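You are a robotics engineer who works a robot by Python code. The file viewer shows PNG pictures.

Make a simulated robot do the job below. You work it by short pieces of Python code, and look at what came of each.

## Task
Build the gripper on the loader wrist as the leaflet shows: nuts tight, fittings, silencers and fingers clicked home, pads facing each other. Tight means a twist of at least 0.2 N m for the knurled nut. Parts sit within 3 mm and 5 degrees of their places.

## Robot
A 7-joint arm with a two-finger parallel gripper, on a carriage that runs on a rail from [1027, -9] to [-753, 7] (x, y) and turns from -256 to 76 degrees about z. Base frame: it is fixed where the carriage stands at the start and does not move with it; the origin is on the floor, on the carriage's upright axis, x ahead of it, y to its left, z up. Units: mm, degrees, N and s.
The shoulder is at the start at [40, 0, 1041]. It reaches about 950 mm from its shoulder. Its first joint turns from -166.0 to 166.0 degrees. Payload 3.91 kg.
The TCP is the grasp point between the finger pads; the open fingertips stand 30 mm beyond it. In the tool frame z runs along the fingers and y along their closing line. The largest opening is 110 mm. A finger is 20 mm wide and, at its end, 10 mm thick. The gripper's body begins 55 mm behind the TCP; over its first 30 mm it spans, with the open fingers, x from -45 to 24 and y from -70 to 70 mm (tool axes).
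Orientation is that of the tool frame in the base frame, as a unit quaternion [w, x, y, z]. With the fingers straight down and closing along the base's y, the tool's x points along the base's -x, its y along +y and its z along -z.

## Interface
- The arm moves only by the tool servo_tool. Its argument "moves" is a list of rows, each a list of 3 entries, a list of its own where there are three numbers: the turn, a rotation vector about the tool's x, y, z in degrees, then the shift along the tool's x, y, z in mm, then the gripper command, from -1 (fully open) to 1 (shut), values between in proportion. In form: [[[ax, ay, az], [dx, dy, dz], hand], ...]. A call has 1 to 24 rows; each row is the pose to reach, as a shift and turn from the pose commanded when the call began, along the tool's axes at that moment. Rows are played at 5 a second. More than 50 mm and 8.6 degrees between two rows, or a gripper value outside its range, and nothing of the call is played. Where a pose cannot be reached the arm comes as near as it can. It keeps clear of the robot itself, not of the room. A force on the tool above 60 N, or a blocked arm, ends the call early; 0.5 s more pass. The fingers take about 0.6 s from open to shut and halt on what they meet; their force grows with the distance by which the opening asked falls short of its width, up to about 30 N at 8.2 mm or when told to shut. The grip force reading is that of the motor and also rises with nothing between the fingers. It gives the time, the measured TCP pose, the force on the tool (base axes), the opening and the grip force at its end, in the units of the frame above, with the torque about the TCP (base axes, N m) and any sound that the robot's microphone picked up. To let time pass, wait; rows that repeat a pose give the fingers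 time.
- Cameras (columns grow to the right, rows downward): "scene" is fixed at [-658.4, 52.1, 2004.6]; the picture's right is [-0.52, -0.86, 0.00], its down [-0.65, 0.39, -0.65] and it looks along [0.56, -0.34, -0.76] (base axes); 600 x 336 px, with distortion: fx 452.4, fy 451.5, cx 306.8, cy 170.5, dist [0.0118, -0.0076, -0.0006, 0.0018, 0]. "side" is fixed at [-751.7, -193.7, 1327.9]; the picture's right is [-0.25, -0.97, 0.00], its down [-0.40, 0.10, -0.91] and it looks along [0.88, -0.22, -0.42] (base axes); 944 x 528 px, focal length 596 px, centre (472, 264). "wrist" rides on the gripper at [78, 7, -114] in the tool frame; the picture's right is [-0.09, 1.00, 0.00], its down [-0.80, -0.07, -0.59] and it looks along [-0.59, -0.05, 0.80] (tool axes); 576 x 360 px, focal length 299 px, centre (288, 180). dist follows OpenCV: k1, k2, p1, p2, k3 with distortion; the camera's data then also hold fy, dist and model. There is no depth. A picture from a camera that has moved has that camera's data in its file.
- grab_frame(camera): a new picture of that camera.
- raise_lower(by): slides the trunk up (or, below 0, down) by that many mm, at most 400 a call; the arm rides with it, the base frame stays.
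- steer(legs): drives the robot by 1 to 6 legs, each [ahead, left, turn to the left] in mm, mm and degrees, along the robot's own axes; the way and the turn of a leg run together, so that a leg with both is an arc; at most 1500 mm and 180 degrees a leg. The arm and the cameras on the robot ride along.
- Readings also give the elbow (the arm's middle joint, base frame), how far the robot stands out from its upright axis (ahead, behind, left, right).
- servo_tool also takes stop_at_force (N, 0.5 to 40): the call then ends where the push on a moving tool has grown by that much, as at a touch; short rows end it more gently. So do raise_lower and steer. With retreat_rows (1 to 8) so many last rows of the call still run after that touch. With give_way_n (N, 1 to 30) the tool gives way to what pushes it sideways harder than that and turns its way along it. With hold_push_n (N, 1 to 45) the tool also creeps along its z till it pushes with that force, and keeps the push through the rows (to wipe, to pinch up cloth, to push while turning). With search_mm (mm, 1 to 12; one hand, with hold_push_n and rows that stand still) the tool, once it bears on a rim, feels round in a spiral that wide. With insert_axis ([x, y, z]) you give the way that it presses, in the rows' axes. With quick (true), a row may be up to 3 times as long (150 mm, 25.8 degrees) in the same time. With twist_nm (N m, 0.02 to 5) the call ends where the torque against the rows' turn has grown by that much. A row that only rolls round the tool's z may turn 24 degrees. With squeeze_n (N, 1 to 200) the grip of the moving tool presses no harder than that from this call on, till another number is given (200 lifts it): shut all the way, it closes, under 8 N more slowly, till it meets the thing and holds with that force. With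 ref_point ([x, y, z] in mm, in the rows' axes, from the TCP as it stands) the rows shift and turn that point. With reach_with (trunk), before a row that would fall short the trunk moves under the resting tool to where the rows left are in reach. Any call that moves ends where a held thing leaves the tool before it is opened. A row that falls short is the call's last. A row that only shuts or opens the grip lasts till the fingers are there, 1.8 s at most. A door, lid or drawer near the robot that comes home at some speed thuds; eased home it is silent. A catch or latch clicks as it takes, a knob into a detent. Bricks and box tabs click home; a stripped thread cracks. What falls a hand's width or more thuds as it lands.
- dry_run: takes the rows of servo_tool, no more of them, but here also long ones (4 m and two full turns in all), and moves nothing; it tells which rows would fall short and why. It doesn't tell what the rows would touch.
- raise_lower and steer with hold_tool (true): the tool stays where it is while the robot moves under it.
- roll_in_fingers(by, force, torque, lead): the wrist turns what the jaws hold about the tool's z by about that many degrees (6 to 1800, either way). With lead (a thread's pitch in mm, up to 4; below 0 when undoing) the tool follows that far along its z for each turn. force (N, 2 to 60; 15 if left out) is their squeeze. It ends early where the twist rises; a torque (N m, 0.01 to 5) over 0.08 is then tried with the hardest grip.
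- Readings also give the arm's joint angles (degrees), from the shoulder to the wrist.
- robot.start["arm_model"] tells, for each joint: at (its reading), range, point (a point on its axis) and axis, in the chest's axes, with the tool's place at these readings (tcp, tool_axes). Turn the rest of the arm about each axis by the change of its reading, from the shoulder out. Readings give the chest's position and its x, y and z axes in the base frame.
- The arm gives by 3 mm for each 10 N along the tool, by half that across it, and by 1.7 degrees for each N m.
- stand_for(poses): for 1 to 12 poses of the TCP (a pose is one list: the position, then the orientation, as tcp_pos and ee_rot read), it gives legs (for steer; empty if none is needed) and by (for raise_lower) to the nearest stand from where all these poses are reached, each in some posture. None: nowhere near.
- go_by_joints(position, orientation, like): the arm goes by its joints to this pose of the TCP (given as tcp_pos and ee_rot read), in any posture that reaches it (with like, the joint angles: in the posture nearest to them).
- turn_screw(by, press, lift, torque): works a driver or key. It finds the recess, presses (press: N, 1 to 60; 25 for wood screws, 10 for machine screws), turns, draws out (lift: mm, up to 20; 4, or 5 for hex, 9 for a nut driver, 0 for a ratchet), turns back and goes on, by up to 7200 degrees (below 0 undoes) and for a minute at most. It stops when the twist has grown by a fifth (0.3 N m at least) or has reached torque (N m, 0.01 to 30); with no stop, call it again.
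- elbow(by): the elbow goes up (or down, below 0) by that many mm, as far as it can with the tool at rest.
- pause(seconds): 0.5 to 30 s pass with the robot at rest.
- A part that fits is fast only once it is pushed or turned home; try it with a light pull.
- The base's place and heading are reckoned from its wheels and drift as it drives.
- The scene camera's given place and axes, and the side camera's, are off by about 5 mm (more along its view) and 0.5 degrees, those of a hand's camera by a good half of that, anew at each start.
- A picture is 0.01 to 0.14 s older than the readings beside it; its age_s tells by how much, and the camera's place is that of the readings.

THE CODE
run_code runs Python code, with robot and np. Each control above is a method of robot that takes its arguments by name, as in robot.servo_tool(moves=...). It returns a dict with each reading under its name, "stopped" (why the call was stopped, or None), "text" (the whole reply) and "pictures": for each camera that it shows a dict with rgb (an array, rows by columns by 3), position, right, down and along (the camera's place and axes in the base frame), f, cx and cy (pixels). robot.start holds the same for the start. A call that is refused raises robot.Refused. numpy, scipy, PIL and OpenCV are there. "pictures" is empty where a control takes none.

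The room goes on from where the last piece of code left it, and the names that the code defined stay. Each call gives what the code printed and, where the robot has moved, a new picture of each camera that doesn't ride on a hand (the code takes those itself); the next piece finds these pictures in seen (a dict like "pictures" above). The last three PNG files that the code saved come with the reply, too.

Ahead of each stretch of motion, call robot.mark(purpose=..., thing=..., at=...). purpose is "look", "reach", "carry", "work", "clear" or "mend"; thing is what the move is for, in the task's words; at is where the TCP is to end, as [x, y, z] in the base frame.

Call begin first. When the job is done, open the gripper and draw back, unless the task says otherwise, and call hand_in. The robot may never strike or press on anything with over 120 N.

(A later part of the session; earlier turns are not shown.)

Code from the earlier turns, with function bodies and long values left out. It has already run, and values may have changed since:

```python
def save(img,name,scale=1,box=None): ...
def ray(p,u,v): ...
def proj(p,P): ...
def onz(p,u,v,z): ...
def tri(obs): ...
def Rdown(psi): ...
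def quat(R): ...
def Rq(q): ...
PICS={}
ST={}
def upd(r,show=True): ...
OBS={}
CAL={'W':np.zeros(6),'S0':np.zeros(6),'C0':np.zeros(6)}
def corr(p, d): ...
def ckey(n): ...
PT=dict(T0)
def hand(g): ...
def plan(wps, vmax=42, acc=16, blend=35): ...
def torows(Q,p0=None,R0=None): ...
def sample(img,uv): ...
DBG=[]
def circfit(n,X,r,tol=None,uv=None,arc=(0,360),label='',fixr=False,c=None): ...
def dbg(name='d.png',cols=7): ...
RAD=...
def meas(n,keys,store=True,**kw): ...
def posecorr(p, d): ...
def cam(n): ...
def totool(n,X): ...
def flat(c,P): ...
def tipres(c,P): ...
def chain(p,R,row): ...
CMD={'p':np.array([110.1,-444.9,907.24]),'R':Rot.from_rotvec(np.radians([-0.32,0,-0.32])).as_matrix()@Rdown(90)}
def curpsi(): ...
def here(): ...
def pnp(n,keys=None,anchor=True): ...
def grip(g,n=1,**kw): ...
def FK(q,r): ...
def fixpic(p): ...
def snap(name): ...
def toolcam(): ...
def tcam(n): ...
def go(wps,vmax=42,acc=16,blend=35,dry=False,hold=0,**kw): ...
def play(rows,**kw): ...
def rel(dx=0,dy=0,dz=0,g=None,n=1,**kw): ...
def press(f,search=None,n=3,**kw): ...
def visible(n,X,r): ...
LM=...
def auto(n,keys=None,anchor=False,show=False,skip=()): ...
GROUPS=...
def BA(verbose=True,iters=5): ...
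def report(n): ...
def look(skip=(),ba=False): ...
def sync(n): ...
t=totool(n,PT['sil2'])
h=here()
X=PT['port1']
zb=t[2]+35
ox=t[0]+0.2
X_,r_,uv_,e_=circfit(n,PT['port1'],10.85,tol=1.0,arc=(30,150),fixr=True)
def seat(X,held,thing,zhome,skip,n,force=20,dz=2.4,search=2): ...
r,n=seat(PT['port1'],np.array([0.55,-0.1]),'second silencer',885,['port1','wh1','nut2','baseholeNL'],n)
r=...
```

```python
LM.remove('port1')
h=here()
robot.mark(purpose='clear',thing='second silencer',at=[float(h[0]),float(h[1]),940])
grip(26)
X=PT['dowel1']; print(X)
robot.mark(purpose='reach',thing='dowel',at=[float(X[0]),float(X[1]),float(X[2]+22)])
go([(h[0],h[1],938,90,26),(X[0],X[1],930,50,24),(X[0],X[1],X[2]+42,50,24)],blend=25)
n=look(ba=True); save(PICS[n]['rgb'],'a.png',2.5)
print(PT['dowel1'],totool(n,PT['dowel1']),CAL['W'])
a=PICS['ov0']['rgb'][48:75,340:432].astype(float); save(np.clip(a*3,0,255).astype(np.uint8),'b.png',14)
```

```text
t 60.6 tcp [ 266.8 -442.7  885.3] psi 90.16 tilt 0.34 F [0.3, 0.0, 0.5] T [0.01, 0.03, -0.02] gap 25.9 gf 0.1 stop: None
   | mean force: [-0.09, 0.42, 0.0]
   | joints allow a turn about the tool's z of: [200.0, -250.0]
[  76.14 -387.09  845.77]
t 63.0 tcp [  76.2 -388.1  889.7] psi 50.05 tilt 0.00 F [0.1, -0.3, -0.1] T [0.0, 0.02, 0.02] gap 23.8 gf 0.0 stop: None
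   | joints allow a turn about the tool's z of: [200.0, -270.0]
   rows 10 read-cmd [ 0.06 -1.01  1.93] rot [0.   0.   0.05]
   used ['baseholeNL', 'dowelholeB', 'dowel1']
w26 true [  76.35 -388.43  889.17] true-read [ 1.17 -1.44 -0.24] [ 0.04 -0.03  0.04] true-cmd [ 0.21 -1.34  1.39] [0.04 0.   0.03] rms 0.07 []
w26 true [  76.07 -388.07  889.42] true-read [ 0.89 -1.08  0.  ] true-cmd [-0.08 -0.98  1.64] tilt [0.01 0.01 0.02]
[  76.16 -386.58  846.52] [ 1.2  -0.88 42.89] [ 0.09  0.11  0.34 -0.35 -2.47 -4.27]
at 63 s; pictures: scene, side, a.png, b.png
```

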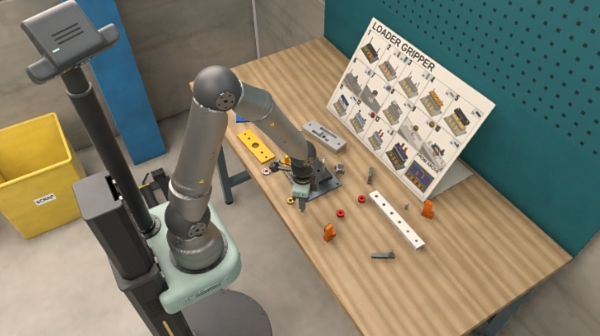

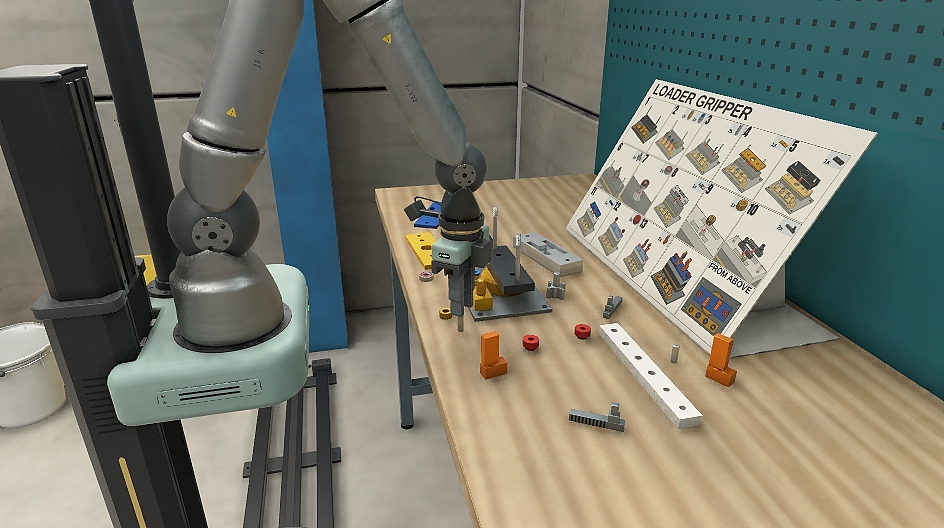

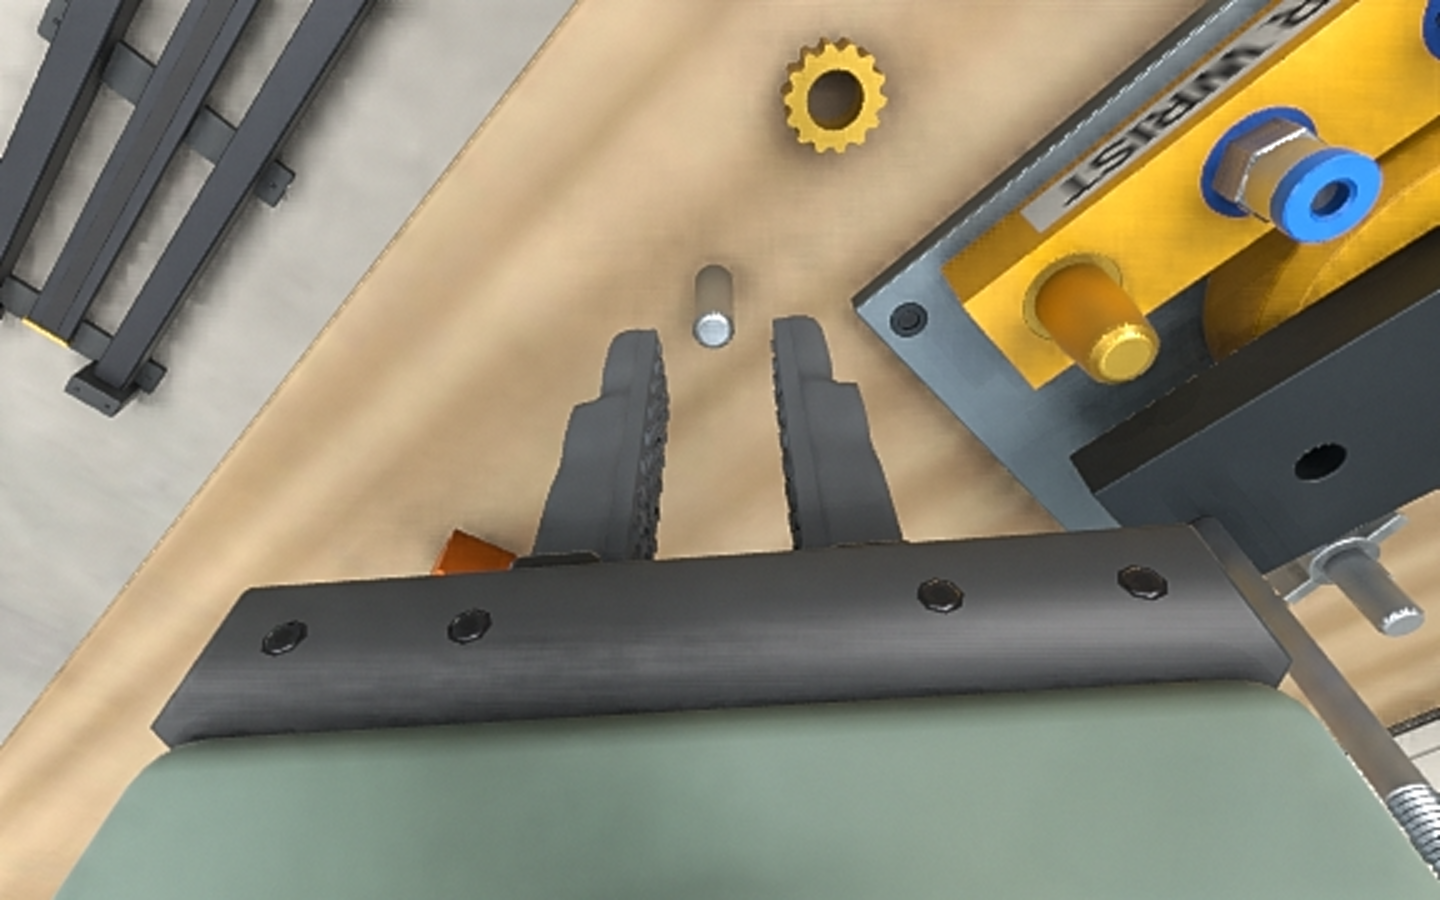

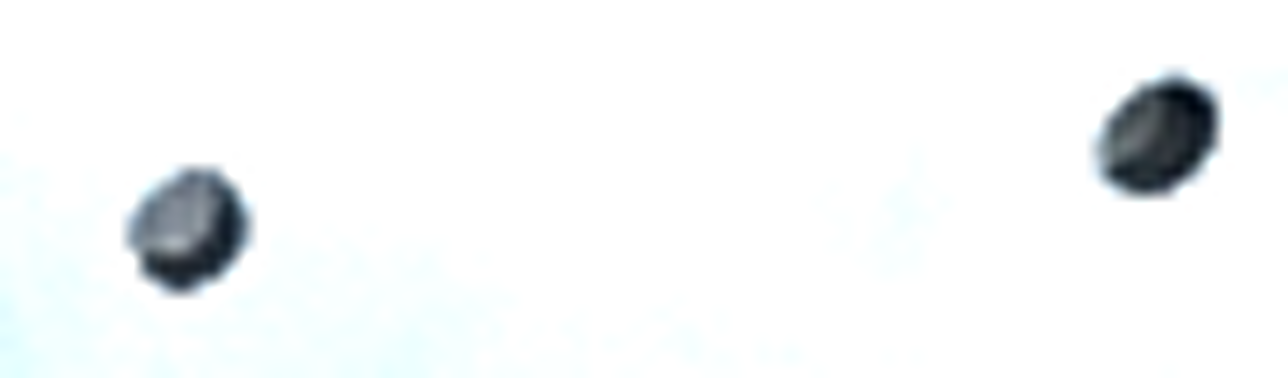

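```python
X=PT['dowel1']; ST['bias']=0.6*(cam(n)['tcp']-PICS[n]['cmd'])
go([(X[0],X[1],X[2]+33,50,24),(X[0],X[1],X[2]+20,50,24)],vmax=12,blend=3)
n=look(ba=True); t=totool(n,PT['dowel1']); print(t)
assert abs(t[1])<1.5 and abs(t[0])<3
grip(0); LM.remove('dowel1')
n=look(); save(PICS[n]['rgb'],'b.png',10,(225,85,365,195))
print(circfit(n,[t[0],0,t[2]],3.9,tol=1.0,c=tcam(n))); dbg()
```

```text
t 64.0 tcp [  77.1 -387.   868.2] psi 50.05 tilt 0.11 F [-1.2, -0.1, 0.1] T [0.01, -0.03, -0.01] gap 23.8 gf 0.1 stop: None
   | joints allow a turn about the tool's z of: [200.0, -270.0]
   rows 3 read-cmd [ 0.9  -1.01  2.66] rot [0.1  0.05 0.05]
   used ['baseholeNL', 'dowelholeB', 'dowel1']
w27 true [  77.52 -386.07  867.87] true-read [0.73 0.09 0.03] [ 0.05 -0.03  0.06] true-cmd [ 1.32 -0.08  2.33] [ 0.09 -0.01  0.04] rms 0.06 []
w27 true [  77.42 -386.03  867.87] true-read [0.62 0.12 0.03] true-cmd [ 1.22 -0.04  2.33] tilt [0.06 0.   0.03]
[-1.18 -0.71 21.15]
t 64.6 tcp [  77.1 -386.9  868.4] psi 50.05 tilt 0.11 F [-0.6, -0.4, -0.6] T [-0.01, 0.0, -0.01] gap 8.8 gf 29.8 stop: None
   | mean force: [-0.1, 0.34, 0.22]
   | joints allow a turn about the tool's z of: [200.0, -270.0]
   used ['baseholeNL', 'dowelholeB']
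w28 true [  77.51 -385.98  867.97] true-read [ 0.71  0.14 -0.02] [-0.   -0.02  0.  ] true-cmd [1.31 0.01 2.43] [ 0.02 -0.01 -0.02] rms 0.01 []
(array([-0.85,  0.08, 21.15]), np.float64(3.8329693157651805), array([287.54, 154.31]), np.float64(0.1329959659616835))
at 65 s; pictures: scene, side, b.png, d.png
```

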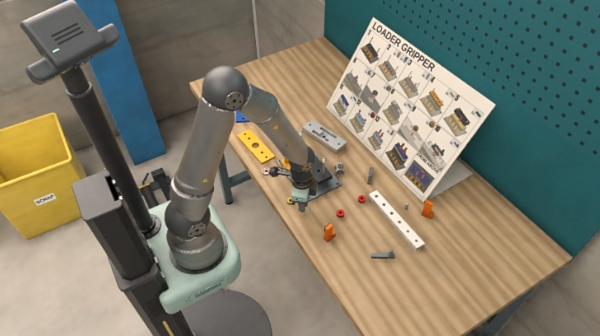

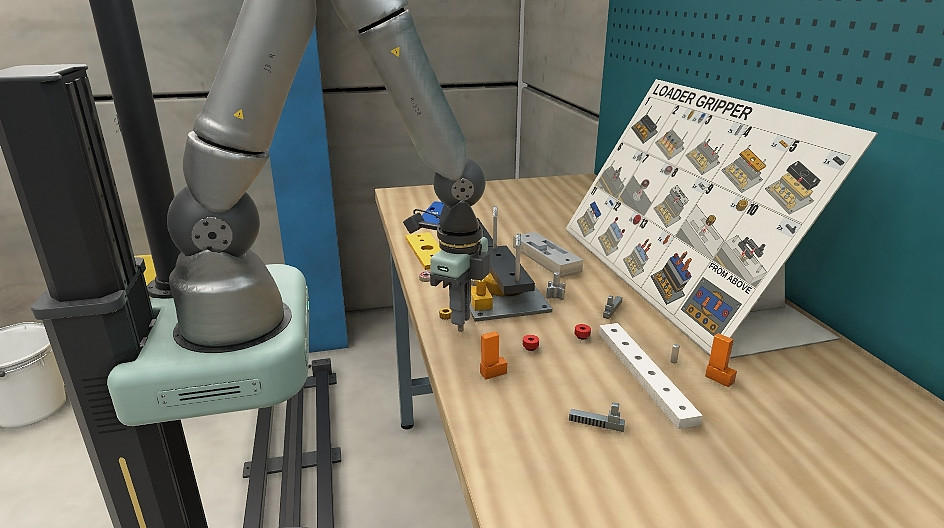

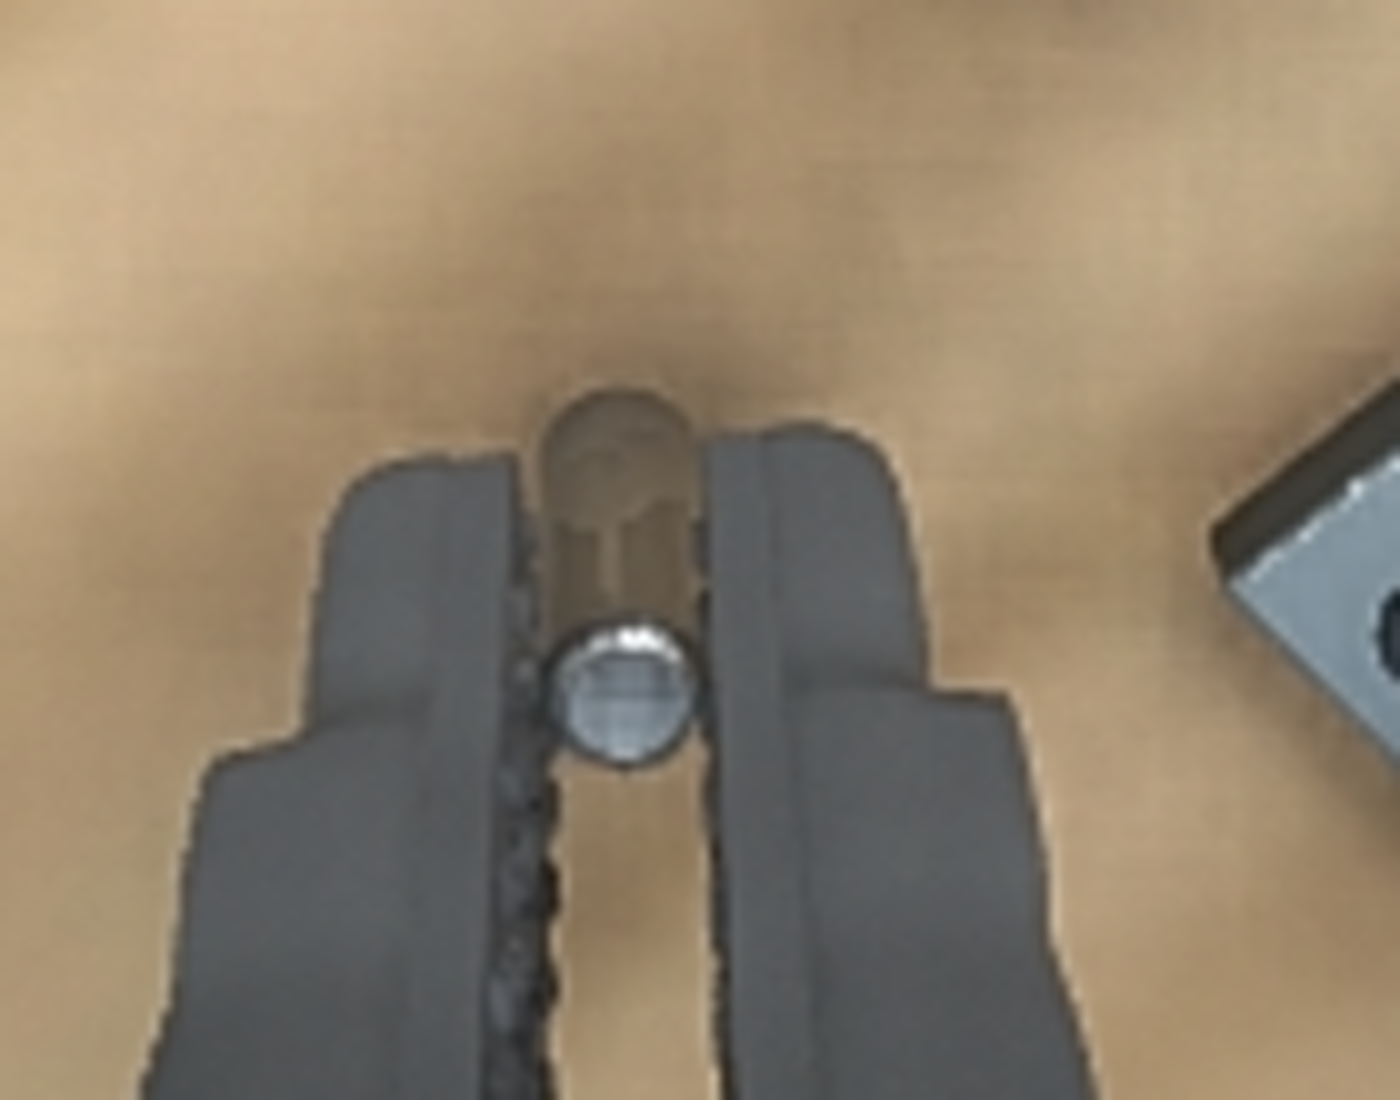

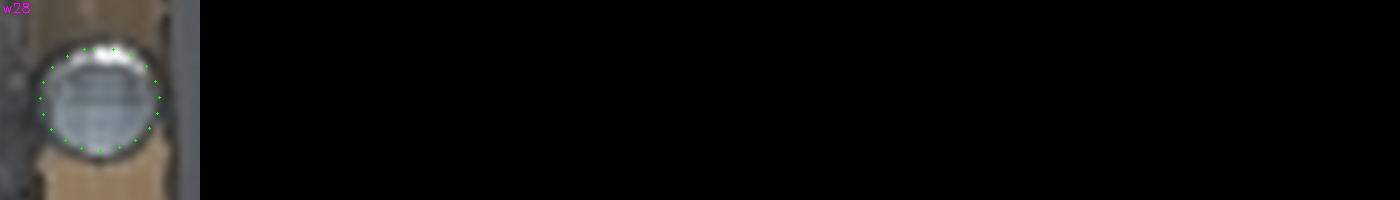

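```python
print(circfit(n,[-1,0,48.3],5.0,tol=1.0,arc=(-60,60),c=tcam(n),fixr=True)); DBG.clear()
ST['bias']=np.array([0.4,0,1.0])
h=here(); X=PT['dowelholeB']; zb=49.2; ox=-1.0; print(X,PT['studB_top'],PT['studA_top'])
robot.mark(purpose='carry',thing='dowel',at=[float(X[0]-ox),float(X[1]),float(X[2]+zb-11)])
go([(h[0],h[1],950,45,0),(X[0]+4,-440,952,0,0),(X[0]-ox,X[1],945,0,0,25),(X[0]-ox,X[1],X[2]+zb+3,0,0,8)],blend=20)
n=look(['dowelholeB'],ba=True); save(PICS[n]['rgb'],'a.png',2.5); save(PICS[n]['rgb'],'b.png',10,(225,85,365,195))
print('hole',totool(n,PT['dowelholeB']),CAL['W'])
```

```text
(array([-1.09, -0.1 , 48.3 ]), 5.0, array([287.14, 131.29]), np.float64(0.030767373374411378))
[ 158.33 -500.67  869.49] [ 130.32 -500.83  956.66] [ 274.85 -502.09  956.41]
t 67.7 tcp [ 160.5 -501.4  922.8] psi 0.11 tilt 0.26 F [-1.1, 0.6, -0.2] T [-0.01, -0.02, 0.02] gap 8.8 gf 29.9 stop: None
   | joints allow a turn about the tool's z of: [120.0, -320.0]
   rows 14 read-cmd [ 1.57 -0.73  2.11] rot [0.23 0.11 0.11]
   rejected baseholeNL r 4.73 e 0.44
   used ['baseholeNR']
w29 true [ 161.96 -501.8   922.65] true-read [ 0.95 -1.04 -0.4 ] [-0.03 -0.04  0.03] true-cmd [ 3.04 -1.13  1.96] [0.19 0.02 0.08] rms 0.03 []
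w29 true [ 161.52 -501.24  922.8 ] true-read [ 0.51 -0.48 -0.25] true-cmd [ 2.6  -0.57  2.11] tilt [0.2  0.03 0.07]
hole [-3.19 -0.84 52.67] [ 0.12  0.11  0.33 -0.38 -2.33 -5.23]
at 68 s; pictures: scene, side, a.png, b.png
```

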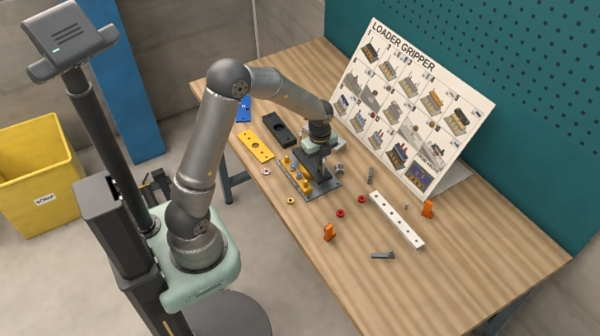

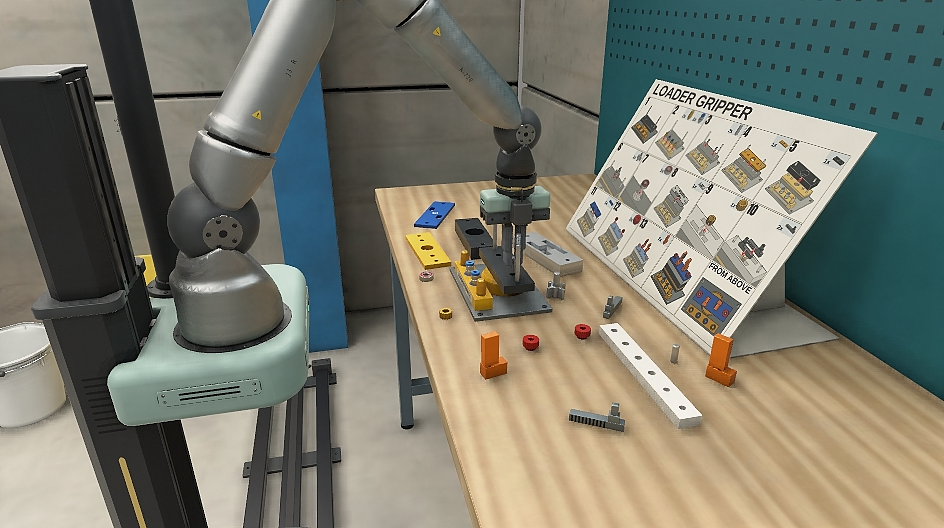

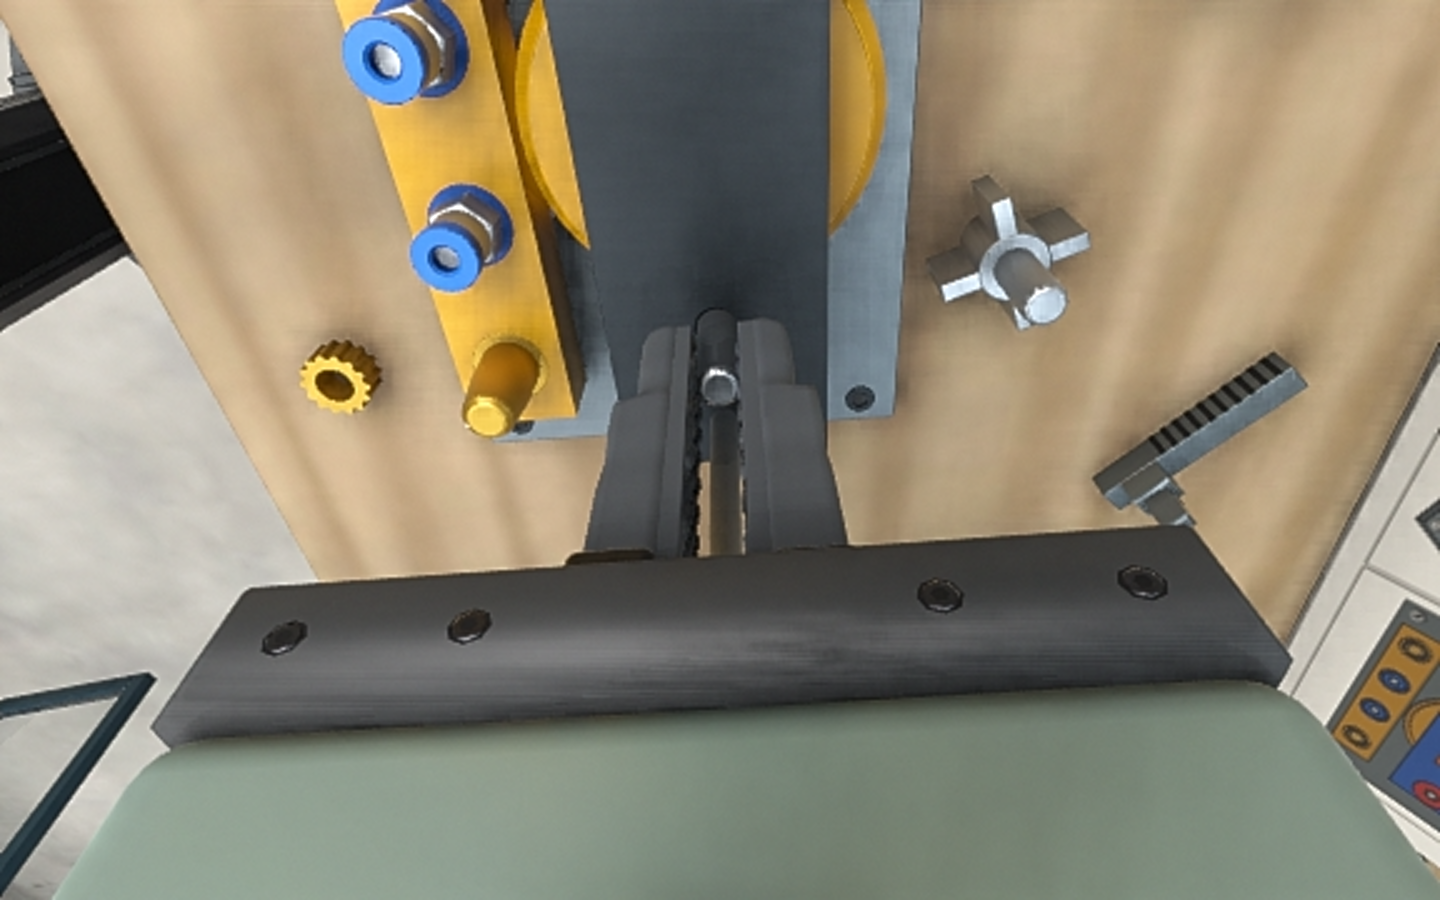

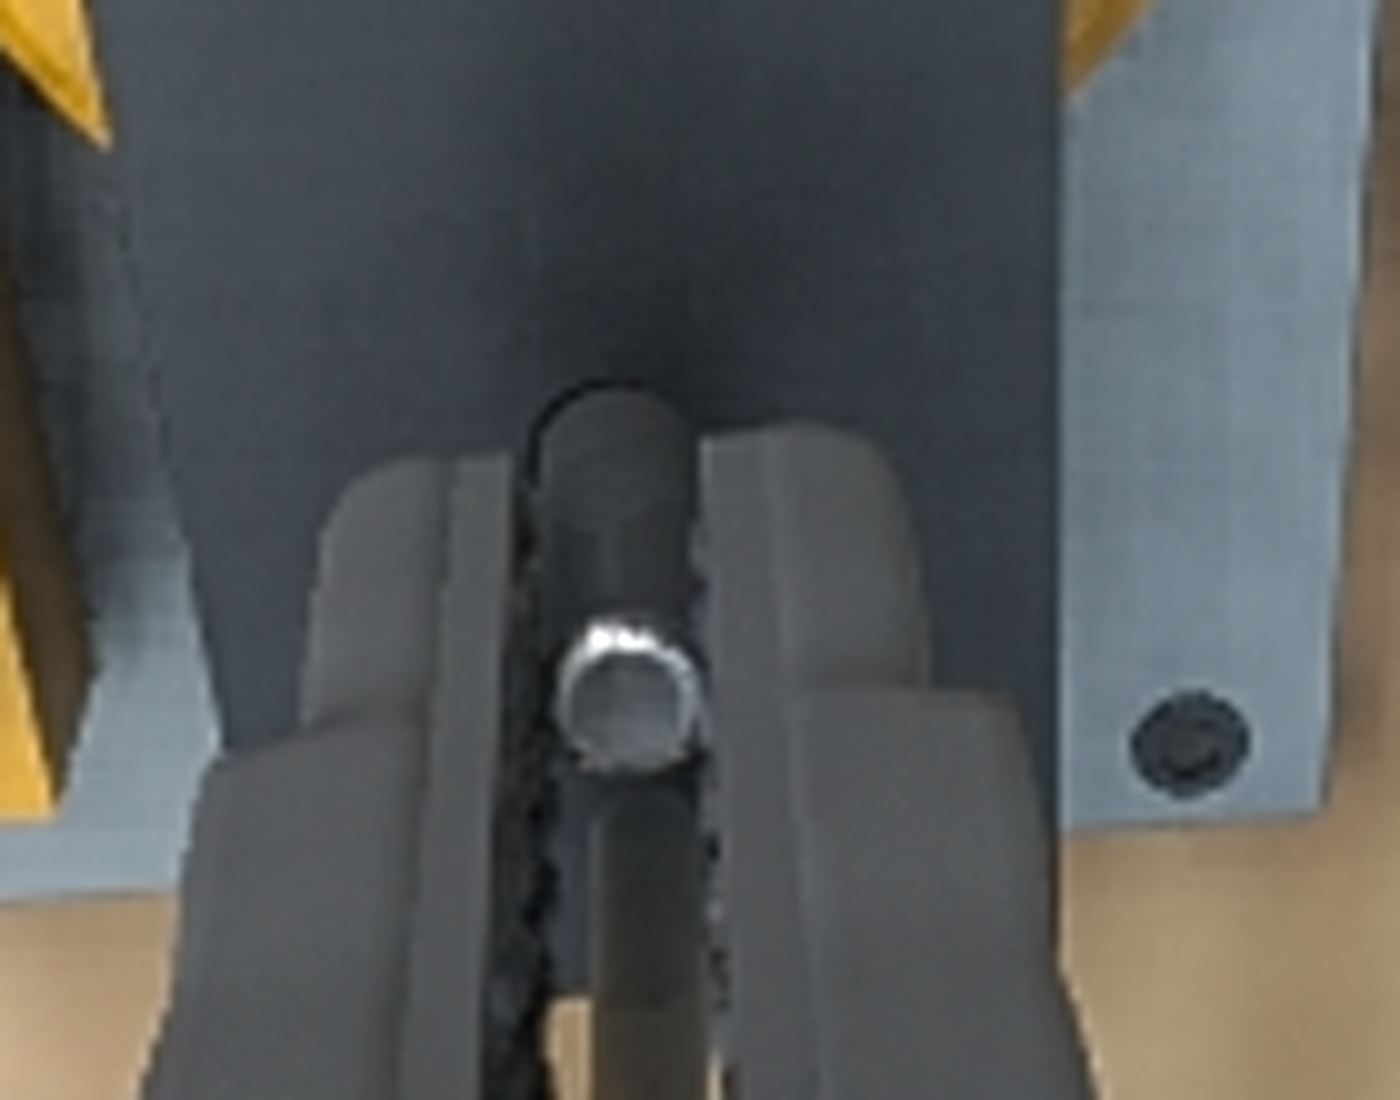

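```python
FAR={'ft2','ft3'}; TOL={'ft2':1.3,'ft3':1.3,'st1':0.7,'st4':0.7}
def fitlm(n,k,uv=None,X=None):
    X=PT[k] if X is None else X; kw={}
    if k in FAR:
        d=X-cam(n)['position']; a=np.degrees(np.arctan2(d[1],d[0])); kw=dict(arc=(a-105,a+105),fixr=True)
    return circfit(n,X,RAD[k],label=k,tol=TOL.get(k,min(0.45*RAD[k],2.6)),uv=uv,**kw)
def auto(n,keys=None,anchor=False,show=False,skip=(),quiet=False):
    got=[]; rej=[]
    for rnd in range(2):
        got=[]; rej=[]; keep=len(DBG)
        for k in (keys or LM):
            if k in skip or not visible(n,PT[k],RAD[k]): continue
            X,r,uvc,e=fitlm(n,k)
            if e<0.17 and abs(r-RAD[k])<0.4: OBS[(n,k)]=tuple(uvc); got.append(k)
            else: rej.append((k,round(float(r),2),round(float(e),2))); OBS.pop((n,k),None)
        if rnd==0 or not show: del DBG[keep:]
        ks=[k for nn,k in OBS if nn==n and k in PT]
        if ks and 'cmd' in PICS[n] and 'cmdR' in PICS[n]:
            import io,contextlib
            with contextlib.redirect_stdout(io.StringIO()) as buf: pnp(n,anchor=anchor)
    if not quiet:
        print('   used',got,'rejected',rej)
        if ks and 'cmdR' in PICS[n]: print('  ',buf.getvalue().strip())
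    return cam(n)
for k,q in (('ft2','port2'),('ft3','port3')): PT[k]=PT[q]+[0,0,22.0]; RAD[k]=8.0
for k,q in (('st1','port1'),('st4','port4')): PT[k]=PT[q]+[0,0,27.0]; RAD[k]=5.0
RAD['pinion']=5.5
meas('w26',[('pinion',(836/2.5,98/2.5))]); meas('w29',[('pinion',(334/2.5,384/2.5))]); meas('w22',[('pinion',(57/2.5,61/2.5))])
for m,k,uv in [('w22','ft2',(522,379)),('w22','ft3',(338,394)),('w22','st4',(142,415)),('w26','ft3',(1330,197)),('w26','st4',(1124,355)),('w29','ft2',(383,59)),('w29','ft3',(445,258)),('w29','st4',(489,415))]:
    X,r,uvc,e=fitlm(m,k,uv=(uv[0]/2.5,uv[1]/2.5)); OBS[(m,k)]=tuple(uvc); print(m,k,X,r,e)
GROUPS+=[['ft2','ft3'],['st1','st4']]
sd=BA(); dbg()
for k in ['ft2','ft3','st4','pinion','port2','port3','port4','dowelholeB']: print(k,PT[k],sd[k])
LM+=['ft2','ft3','st4','pinion']
for m in ['w16','w17','w18','w19','w23','w24','w25','w27','w28']: auto(m,keys=['ft2','ft3','st4','pinion'],skip=['st4'] if m<'w20' else [],quiet=True)
sd=BA(); report(n); print('hole',totool(n,PT['dowelholeB']))
print(circfit(n,[-1,0,48.3],5.0,tol=1.0,arc=(-60,60),c=tcam(n),fixr=True)); print(circfit('w28',[-1,0,48.3],5.0,tol=1.0,arc=(-60,60),c=tcam('w28'),fixr=True)); DBG.clear()
print(totool('w27',PT['dowel1']),PT['dowel1'])
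```

```text
w26 pinion [ 127.81 -372.64  828.34] r 6.22 e 0.05 d [-0.27  0.03]
w29 pinion [ 127.29 -371.22  828.34] r 6.14 e 0.08 d [-0.79  1.45]
w22 pinion [ 127.   -372.68  828.34] r 6.23 e 0.05 d [-1.08 -0.01]
w22 ft2 [ 223.47 -439.67  870.14] 8.0 0.08664396459748458
w22 ft3 [ 181.22 -439.23  870.18] 8.0 0.08631888280218769
w22 st4 [ 139.69 -437.05  875.14] 5.741451107380806 0.18888434609999294
w26 ft3 [ 182.28 -439.42  870.18] 8.0 0.051319862506276515
w26 st4 [ 139.87 -438.35  875.14] 5.164419692504401 0.19446296922801576
w29 ft2 [ 223.99 -438.56  870.14] 8.0 0.05510477910369227
w29 ft3 [ 181.73 -438.14  870.18] 8.0 0.06677249590285017
w29 st4 [ 140.99 -438.33  875.14] 5.800817014791157 0.17350378534289312
W [ 0.19  0.11  0.32 -0.34 -2.13 -5.06] sd [0.06 0.05 0.04 0.21 0.24 0.48]
   outliers [('ov0', 'sil1', [-0.1, 0.6]), ('w22', 'st4', [0.8, 1.4]), ('w29', 'st4', [-0.3, 1.4])]
ft2 [ 223.87 -439.15  871.14] [0.2  0.27 0.51]
ft3 [ 181.85 -438.72  871.05] [0.19 0.26 0.49]
st4 [ 139.76 -438.06  875.17] [0.19 0.26 0.5 ]
pinion [ 127.87 -372.51  829.47] [0.2  0.26 0.54]
port2 [ 223.88 -439.18  848.01] [0.19 0.26 0.51]
port3 [ 181.83 -438.66  848.06] [0.19 0.26 0.51]
port4 [ 139.89 -438.1   848.01] [0.18 0.25 0.49]
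dowelholeB [ 158.26 -500.26  869.94] [0.2  0.33 0.51]
W [ 0.19  0.11  0.32 -0.33 -2.15 -5.01] sd [0.06 0.05 0.04 0.2  0.24 0.47]
   outliers [('ov0', 'sil1', [-0.1, 0.6]), ('w22', 'st4', [0.4, 1.9]), ('w28', 'st4', [-0.4, -0.4]), ('w29', 'st4', [-0.4, 1.8])]
w29 true [ 161.26 -501.24  922.66] true-read [ 0.25 -0.48 -0.4 ] true-cmd [ 2.34 -0.57  1.96] tilt [0.16 0.03 0.06]
hole [-2.96 -0.75 52.98]
(array([-1.08, -0.25, 48.3 ]), 5.0, array([286.86, 131.43]), np.float64(0.02898672326311358))
(array([-0.99, -0.07, 48.3 ]), 5.0, array([287.13, 131.27]), np.float64(0.028871298263526413))
[-0.67 -0.65 20.3 ] [  76.18 -386.1   847.37]
at 68 s; pictures: d.png
```

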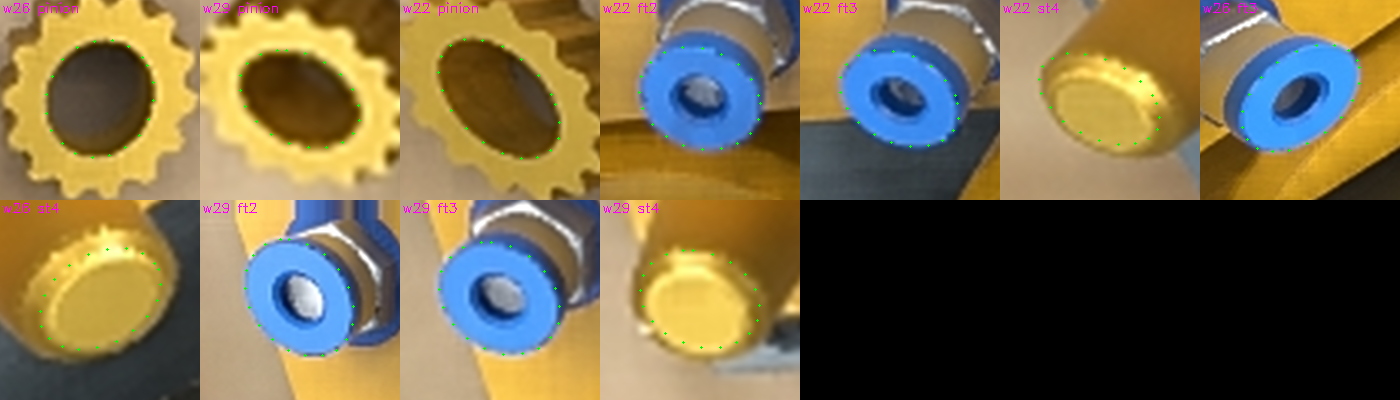

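```python
for key in [k for k in OBS if k[1]=='st4']: del OBS[key]
LM.remove('st4'); RAD['pinion']=6.2; BA(verbose=False)
r,n=seat(PT['dowelholeB'],np.array([-0.9,-0.1]),'dowel',907,['dowelholeB','baseholeNL'],n,force=14,dz=3.0)
save(PICS[n]['rgb'],'b.png',10,(225,85,365,195))
print(circfit(n,[-0.9,0,20.3],3.9,tol=1.0,c=tcam(n))); DBG.clear()
```

```text
t 68.2 tcp [ 158.  -500.3  918.7] psi 0.23 tilt 0.26 F [-0.2, 1.2, -0.1] T [0.0, 0.01, -0.01] gap 8.8 gf 30.3 stop: None
   | joints allow a turn about the tool's z of: [120.0, -320.0]
   rows 1 read-cmd [ 1.06 -0.36  1.01] rot [0.23 0.11 0.23]
   used ['baseholeNR', 'ft3', 'pinion'] rejected []
   w30 true [ 158.75 -500.68  919.49] true-read [ 0.75 -0.5   0.57] [-0.08 -0.06  0.03] true-cmd [ 1.81 -0.74  1.8 ] [ 0.09 -0.04  0.18] rms 0.04 []
residual [ 0.38 -0.24] z 49.55521271536117
t 85.9 tcp [ 157.6 -500.6  908.2] psi -0.80 tilt 0.41 F [4.0, 0.9, 7.6] T [0.03, -0.15, 0.04] gap 8.7 gf 30.6 stop: None
   | mean force: [0.79, 2.02, 7.35]
   | joints allow a turn about the tool's z of: [130.0, -320.0]
   | the tool went since the first touch: [-0.5, -0.1, -0.5]
   rows 3 read-cmd [0.6  0.13 2.28] rot [ 0.23 -0.34 -0.8 ]
   used ['baseholeNR', 'ft3', 'pinion'] rejected []
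   w31 true [ 158.28 -500.75  907.47] true-read [ 0.2  -0.89 -0.24] [-0.11  0.04  0.18] true-cmd [ 1.28 -0.01  1.55] [ 0.02 -0.26 -0.65] rms 0.05 []
target in tool [-0.2  -0.47 37.53]
(array([-1.32, -0.08, 20.3 ]), np.float64(3.7112936447449454), array([287.27, 155.92]), np.float64(0.11734641968554271))
at 86 s; pictures: scene, side, b.png
```

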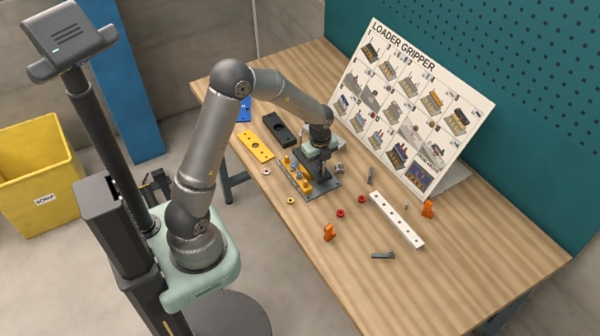

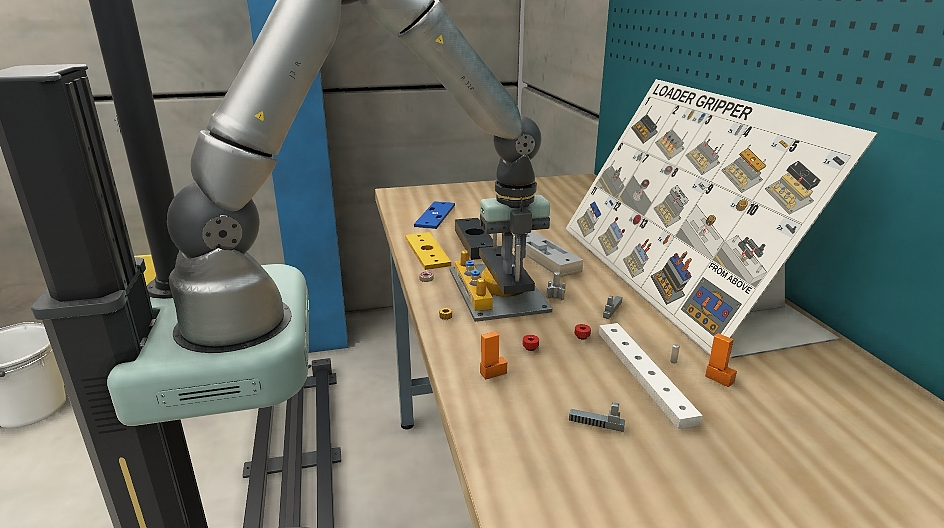

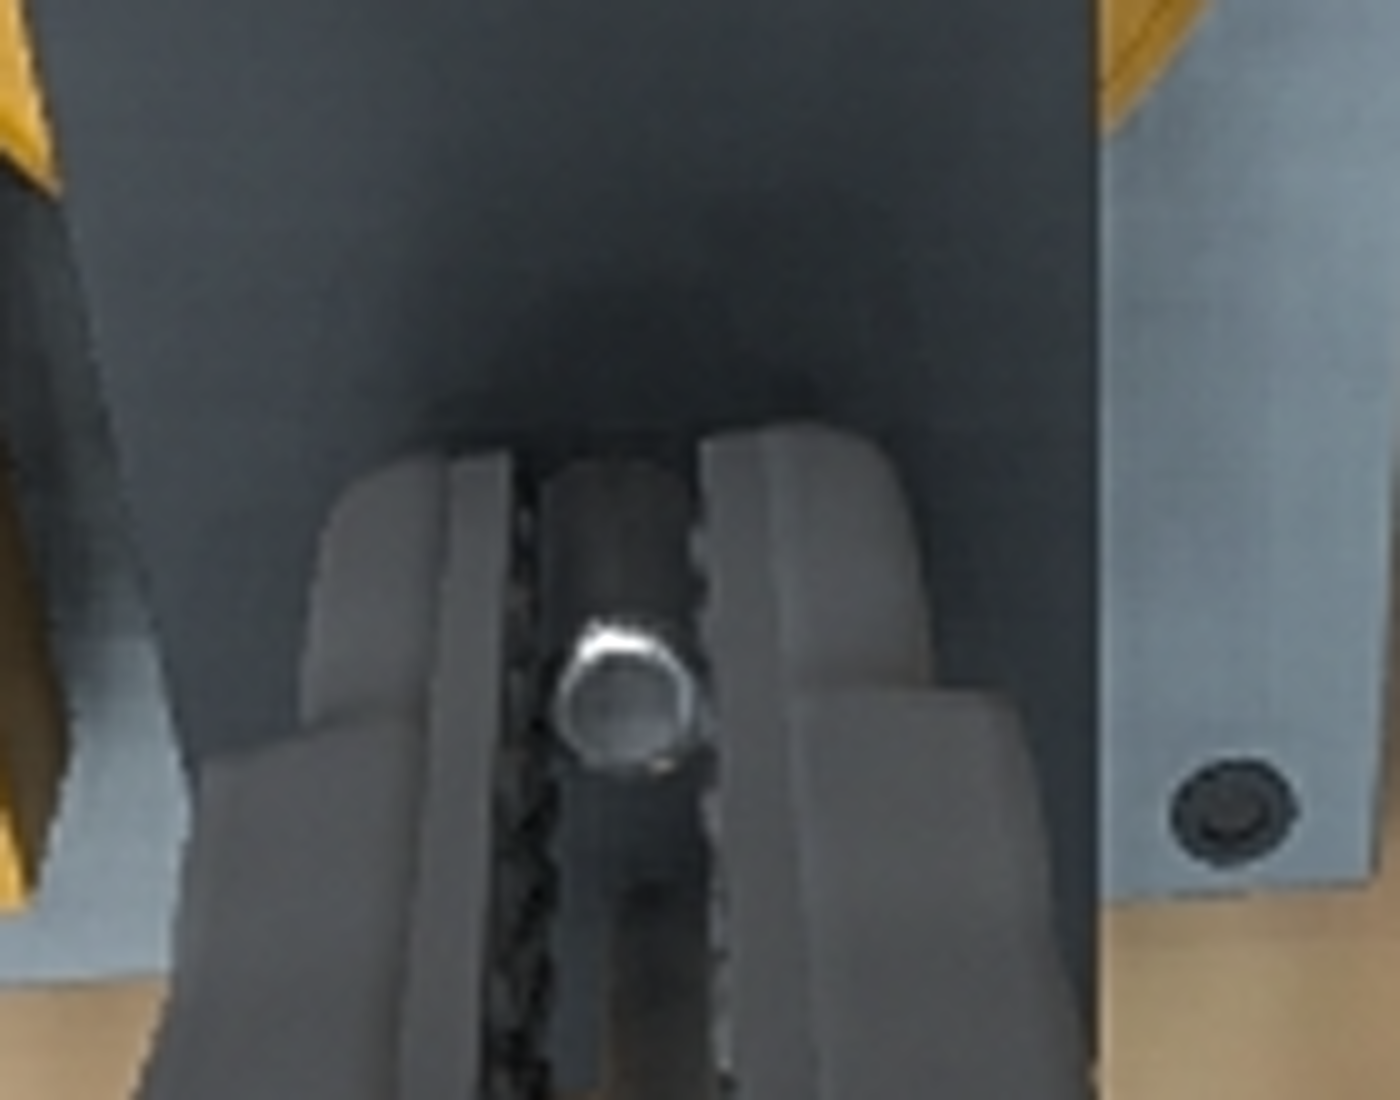

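```python
CMD['p']=CMD['p']-np.array([0.6,0.1,2.2]); LM.remove('dowelholeB')
h=here()
robot.mark(purpose='clear',thing='dowel',at=[float(h[0]),float(h[1]),945])
play([[[0,0,0],[0.6,0,-1.8],1],[[0,0,0],[0.6,0,-2.2],hand(22)],[[0,0,0],[0.6,0,-2.2],hand(22)]])
X=PT['dowel2']; print(X)
robot.mark(purpose='reach',thing='second dowel',at=[float(X[0]),float(X[1]),float(X[2]+20)])
go([(h[0]+1,h[1],948,0,24),(h[0]+1,-565,950,5,24),(X[0],X[1],940,90,24),(X[0],X[1],X[2]+42,90,24)],blend=22)
n=look(); save(PICS[n]['rgb'],'a.png',2.5)
RAD['dowel2']=3.9; meas(n,['dowel2'],tol=1.6); dbg()
```

```text
t 86.9 tcp [ 157.9 -500.6  907.5] psi 0.00 tilt 0.11 F [0.6, 0.1, -0.5] T [-0.01, 0.0, 0.0] gap 22.5 gf 0.1 stop: None
   | joints allow a turn about the tool's z of: [130.0, -320.0]
   rows 3 read-cmd [-0.37  0.25  0.03] rot [0.1  0.26 0.65]
[ -91.8  -676.95  847.22]
t 90.8 tcp [ -93.3 -678.5  890.9] psi 90.49 tilt 0.36 F [-0.2, 1.0, 0.8] T [-0.03, -0.02, -0.03] gap 23.4 gf 0.1 stop: None
   | joints allow a turn about the tool's z of: [210.0, -180.0]
   rows 17 read-cmd [-1.5  -1.55  1.68] rot [-0.16  0.32  0.49]
   used ['wh6'] rejected []
   w32 true [ -93.66 -677.84  890.86] true-read [-0.78  0.88  0.41] [ 0.03  0.03 -0.02] true-cmd [-1.86 -0.89  1.64] [-0.09  0.3   0.47] rms 0.01 []
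w32 dowel2 [ -92.21 -677.7   847.22] r 3.77 e 0.11 d [-0.41 -0.75]
at 91 s; pictures: scene, side, a.png, d.png
```

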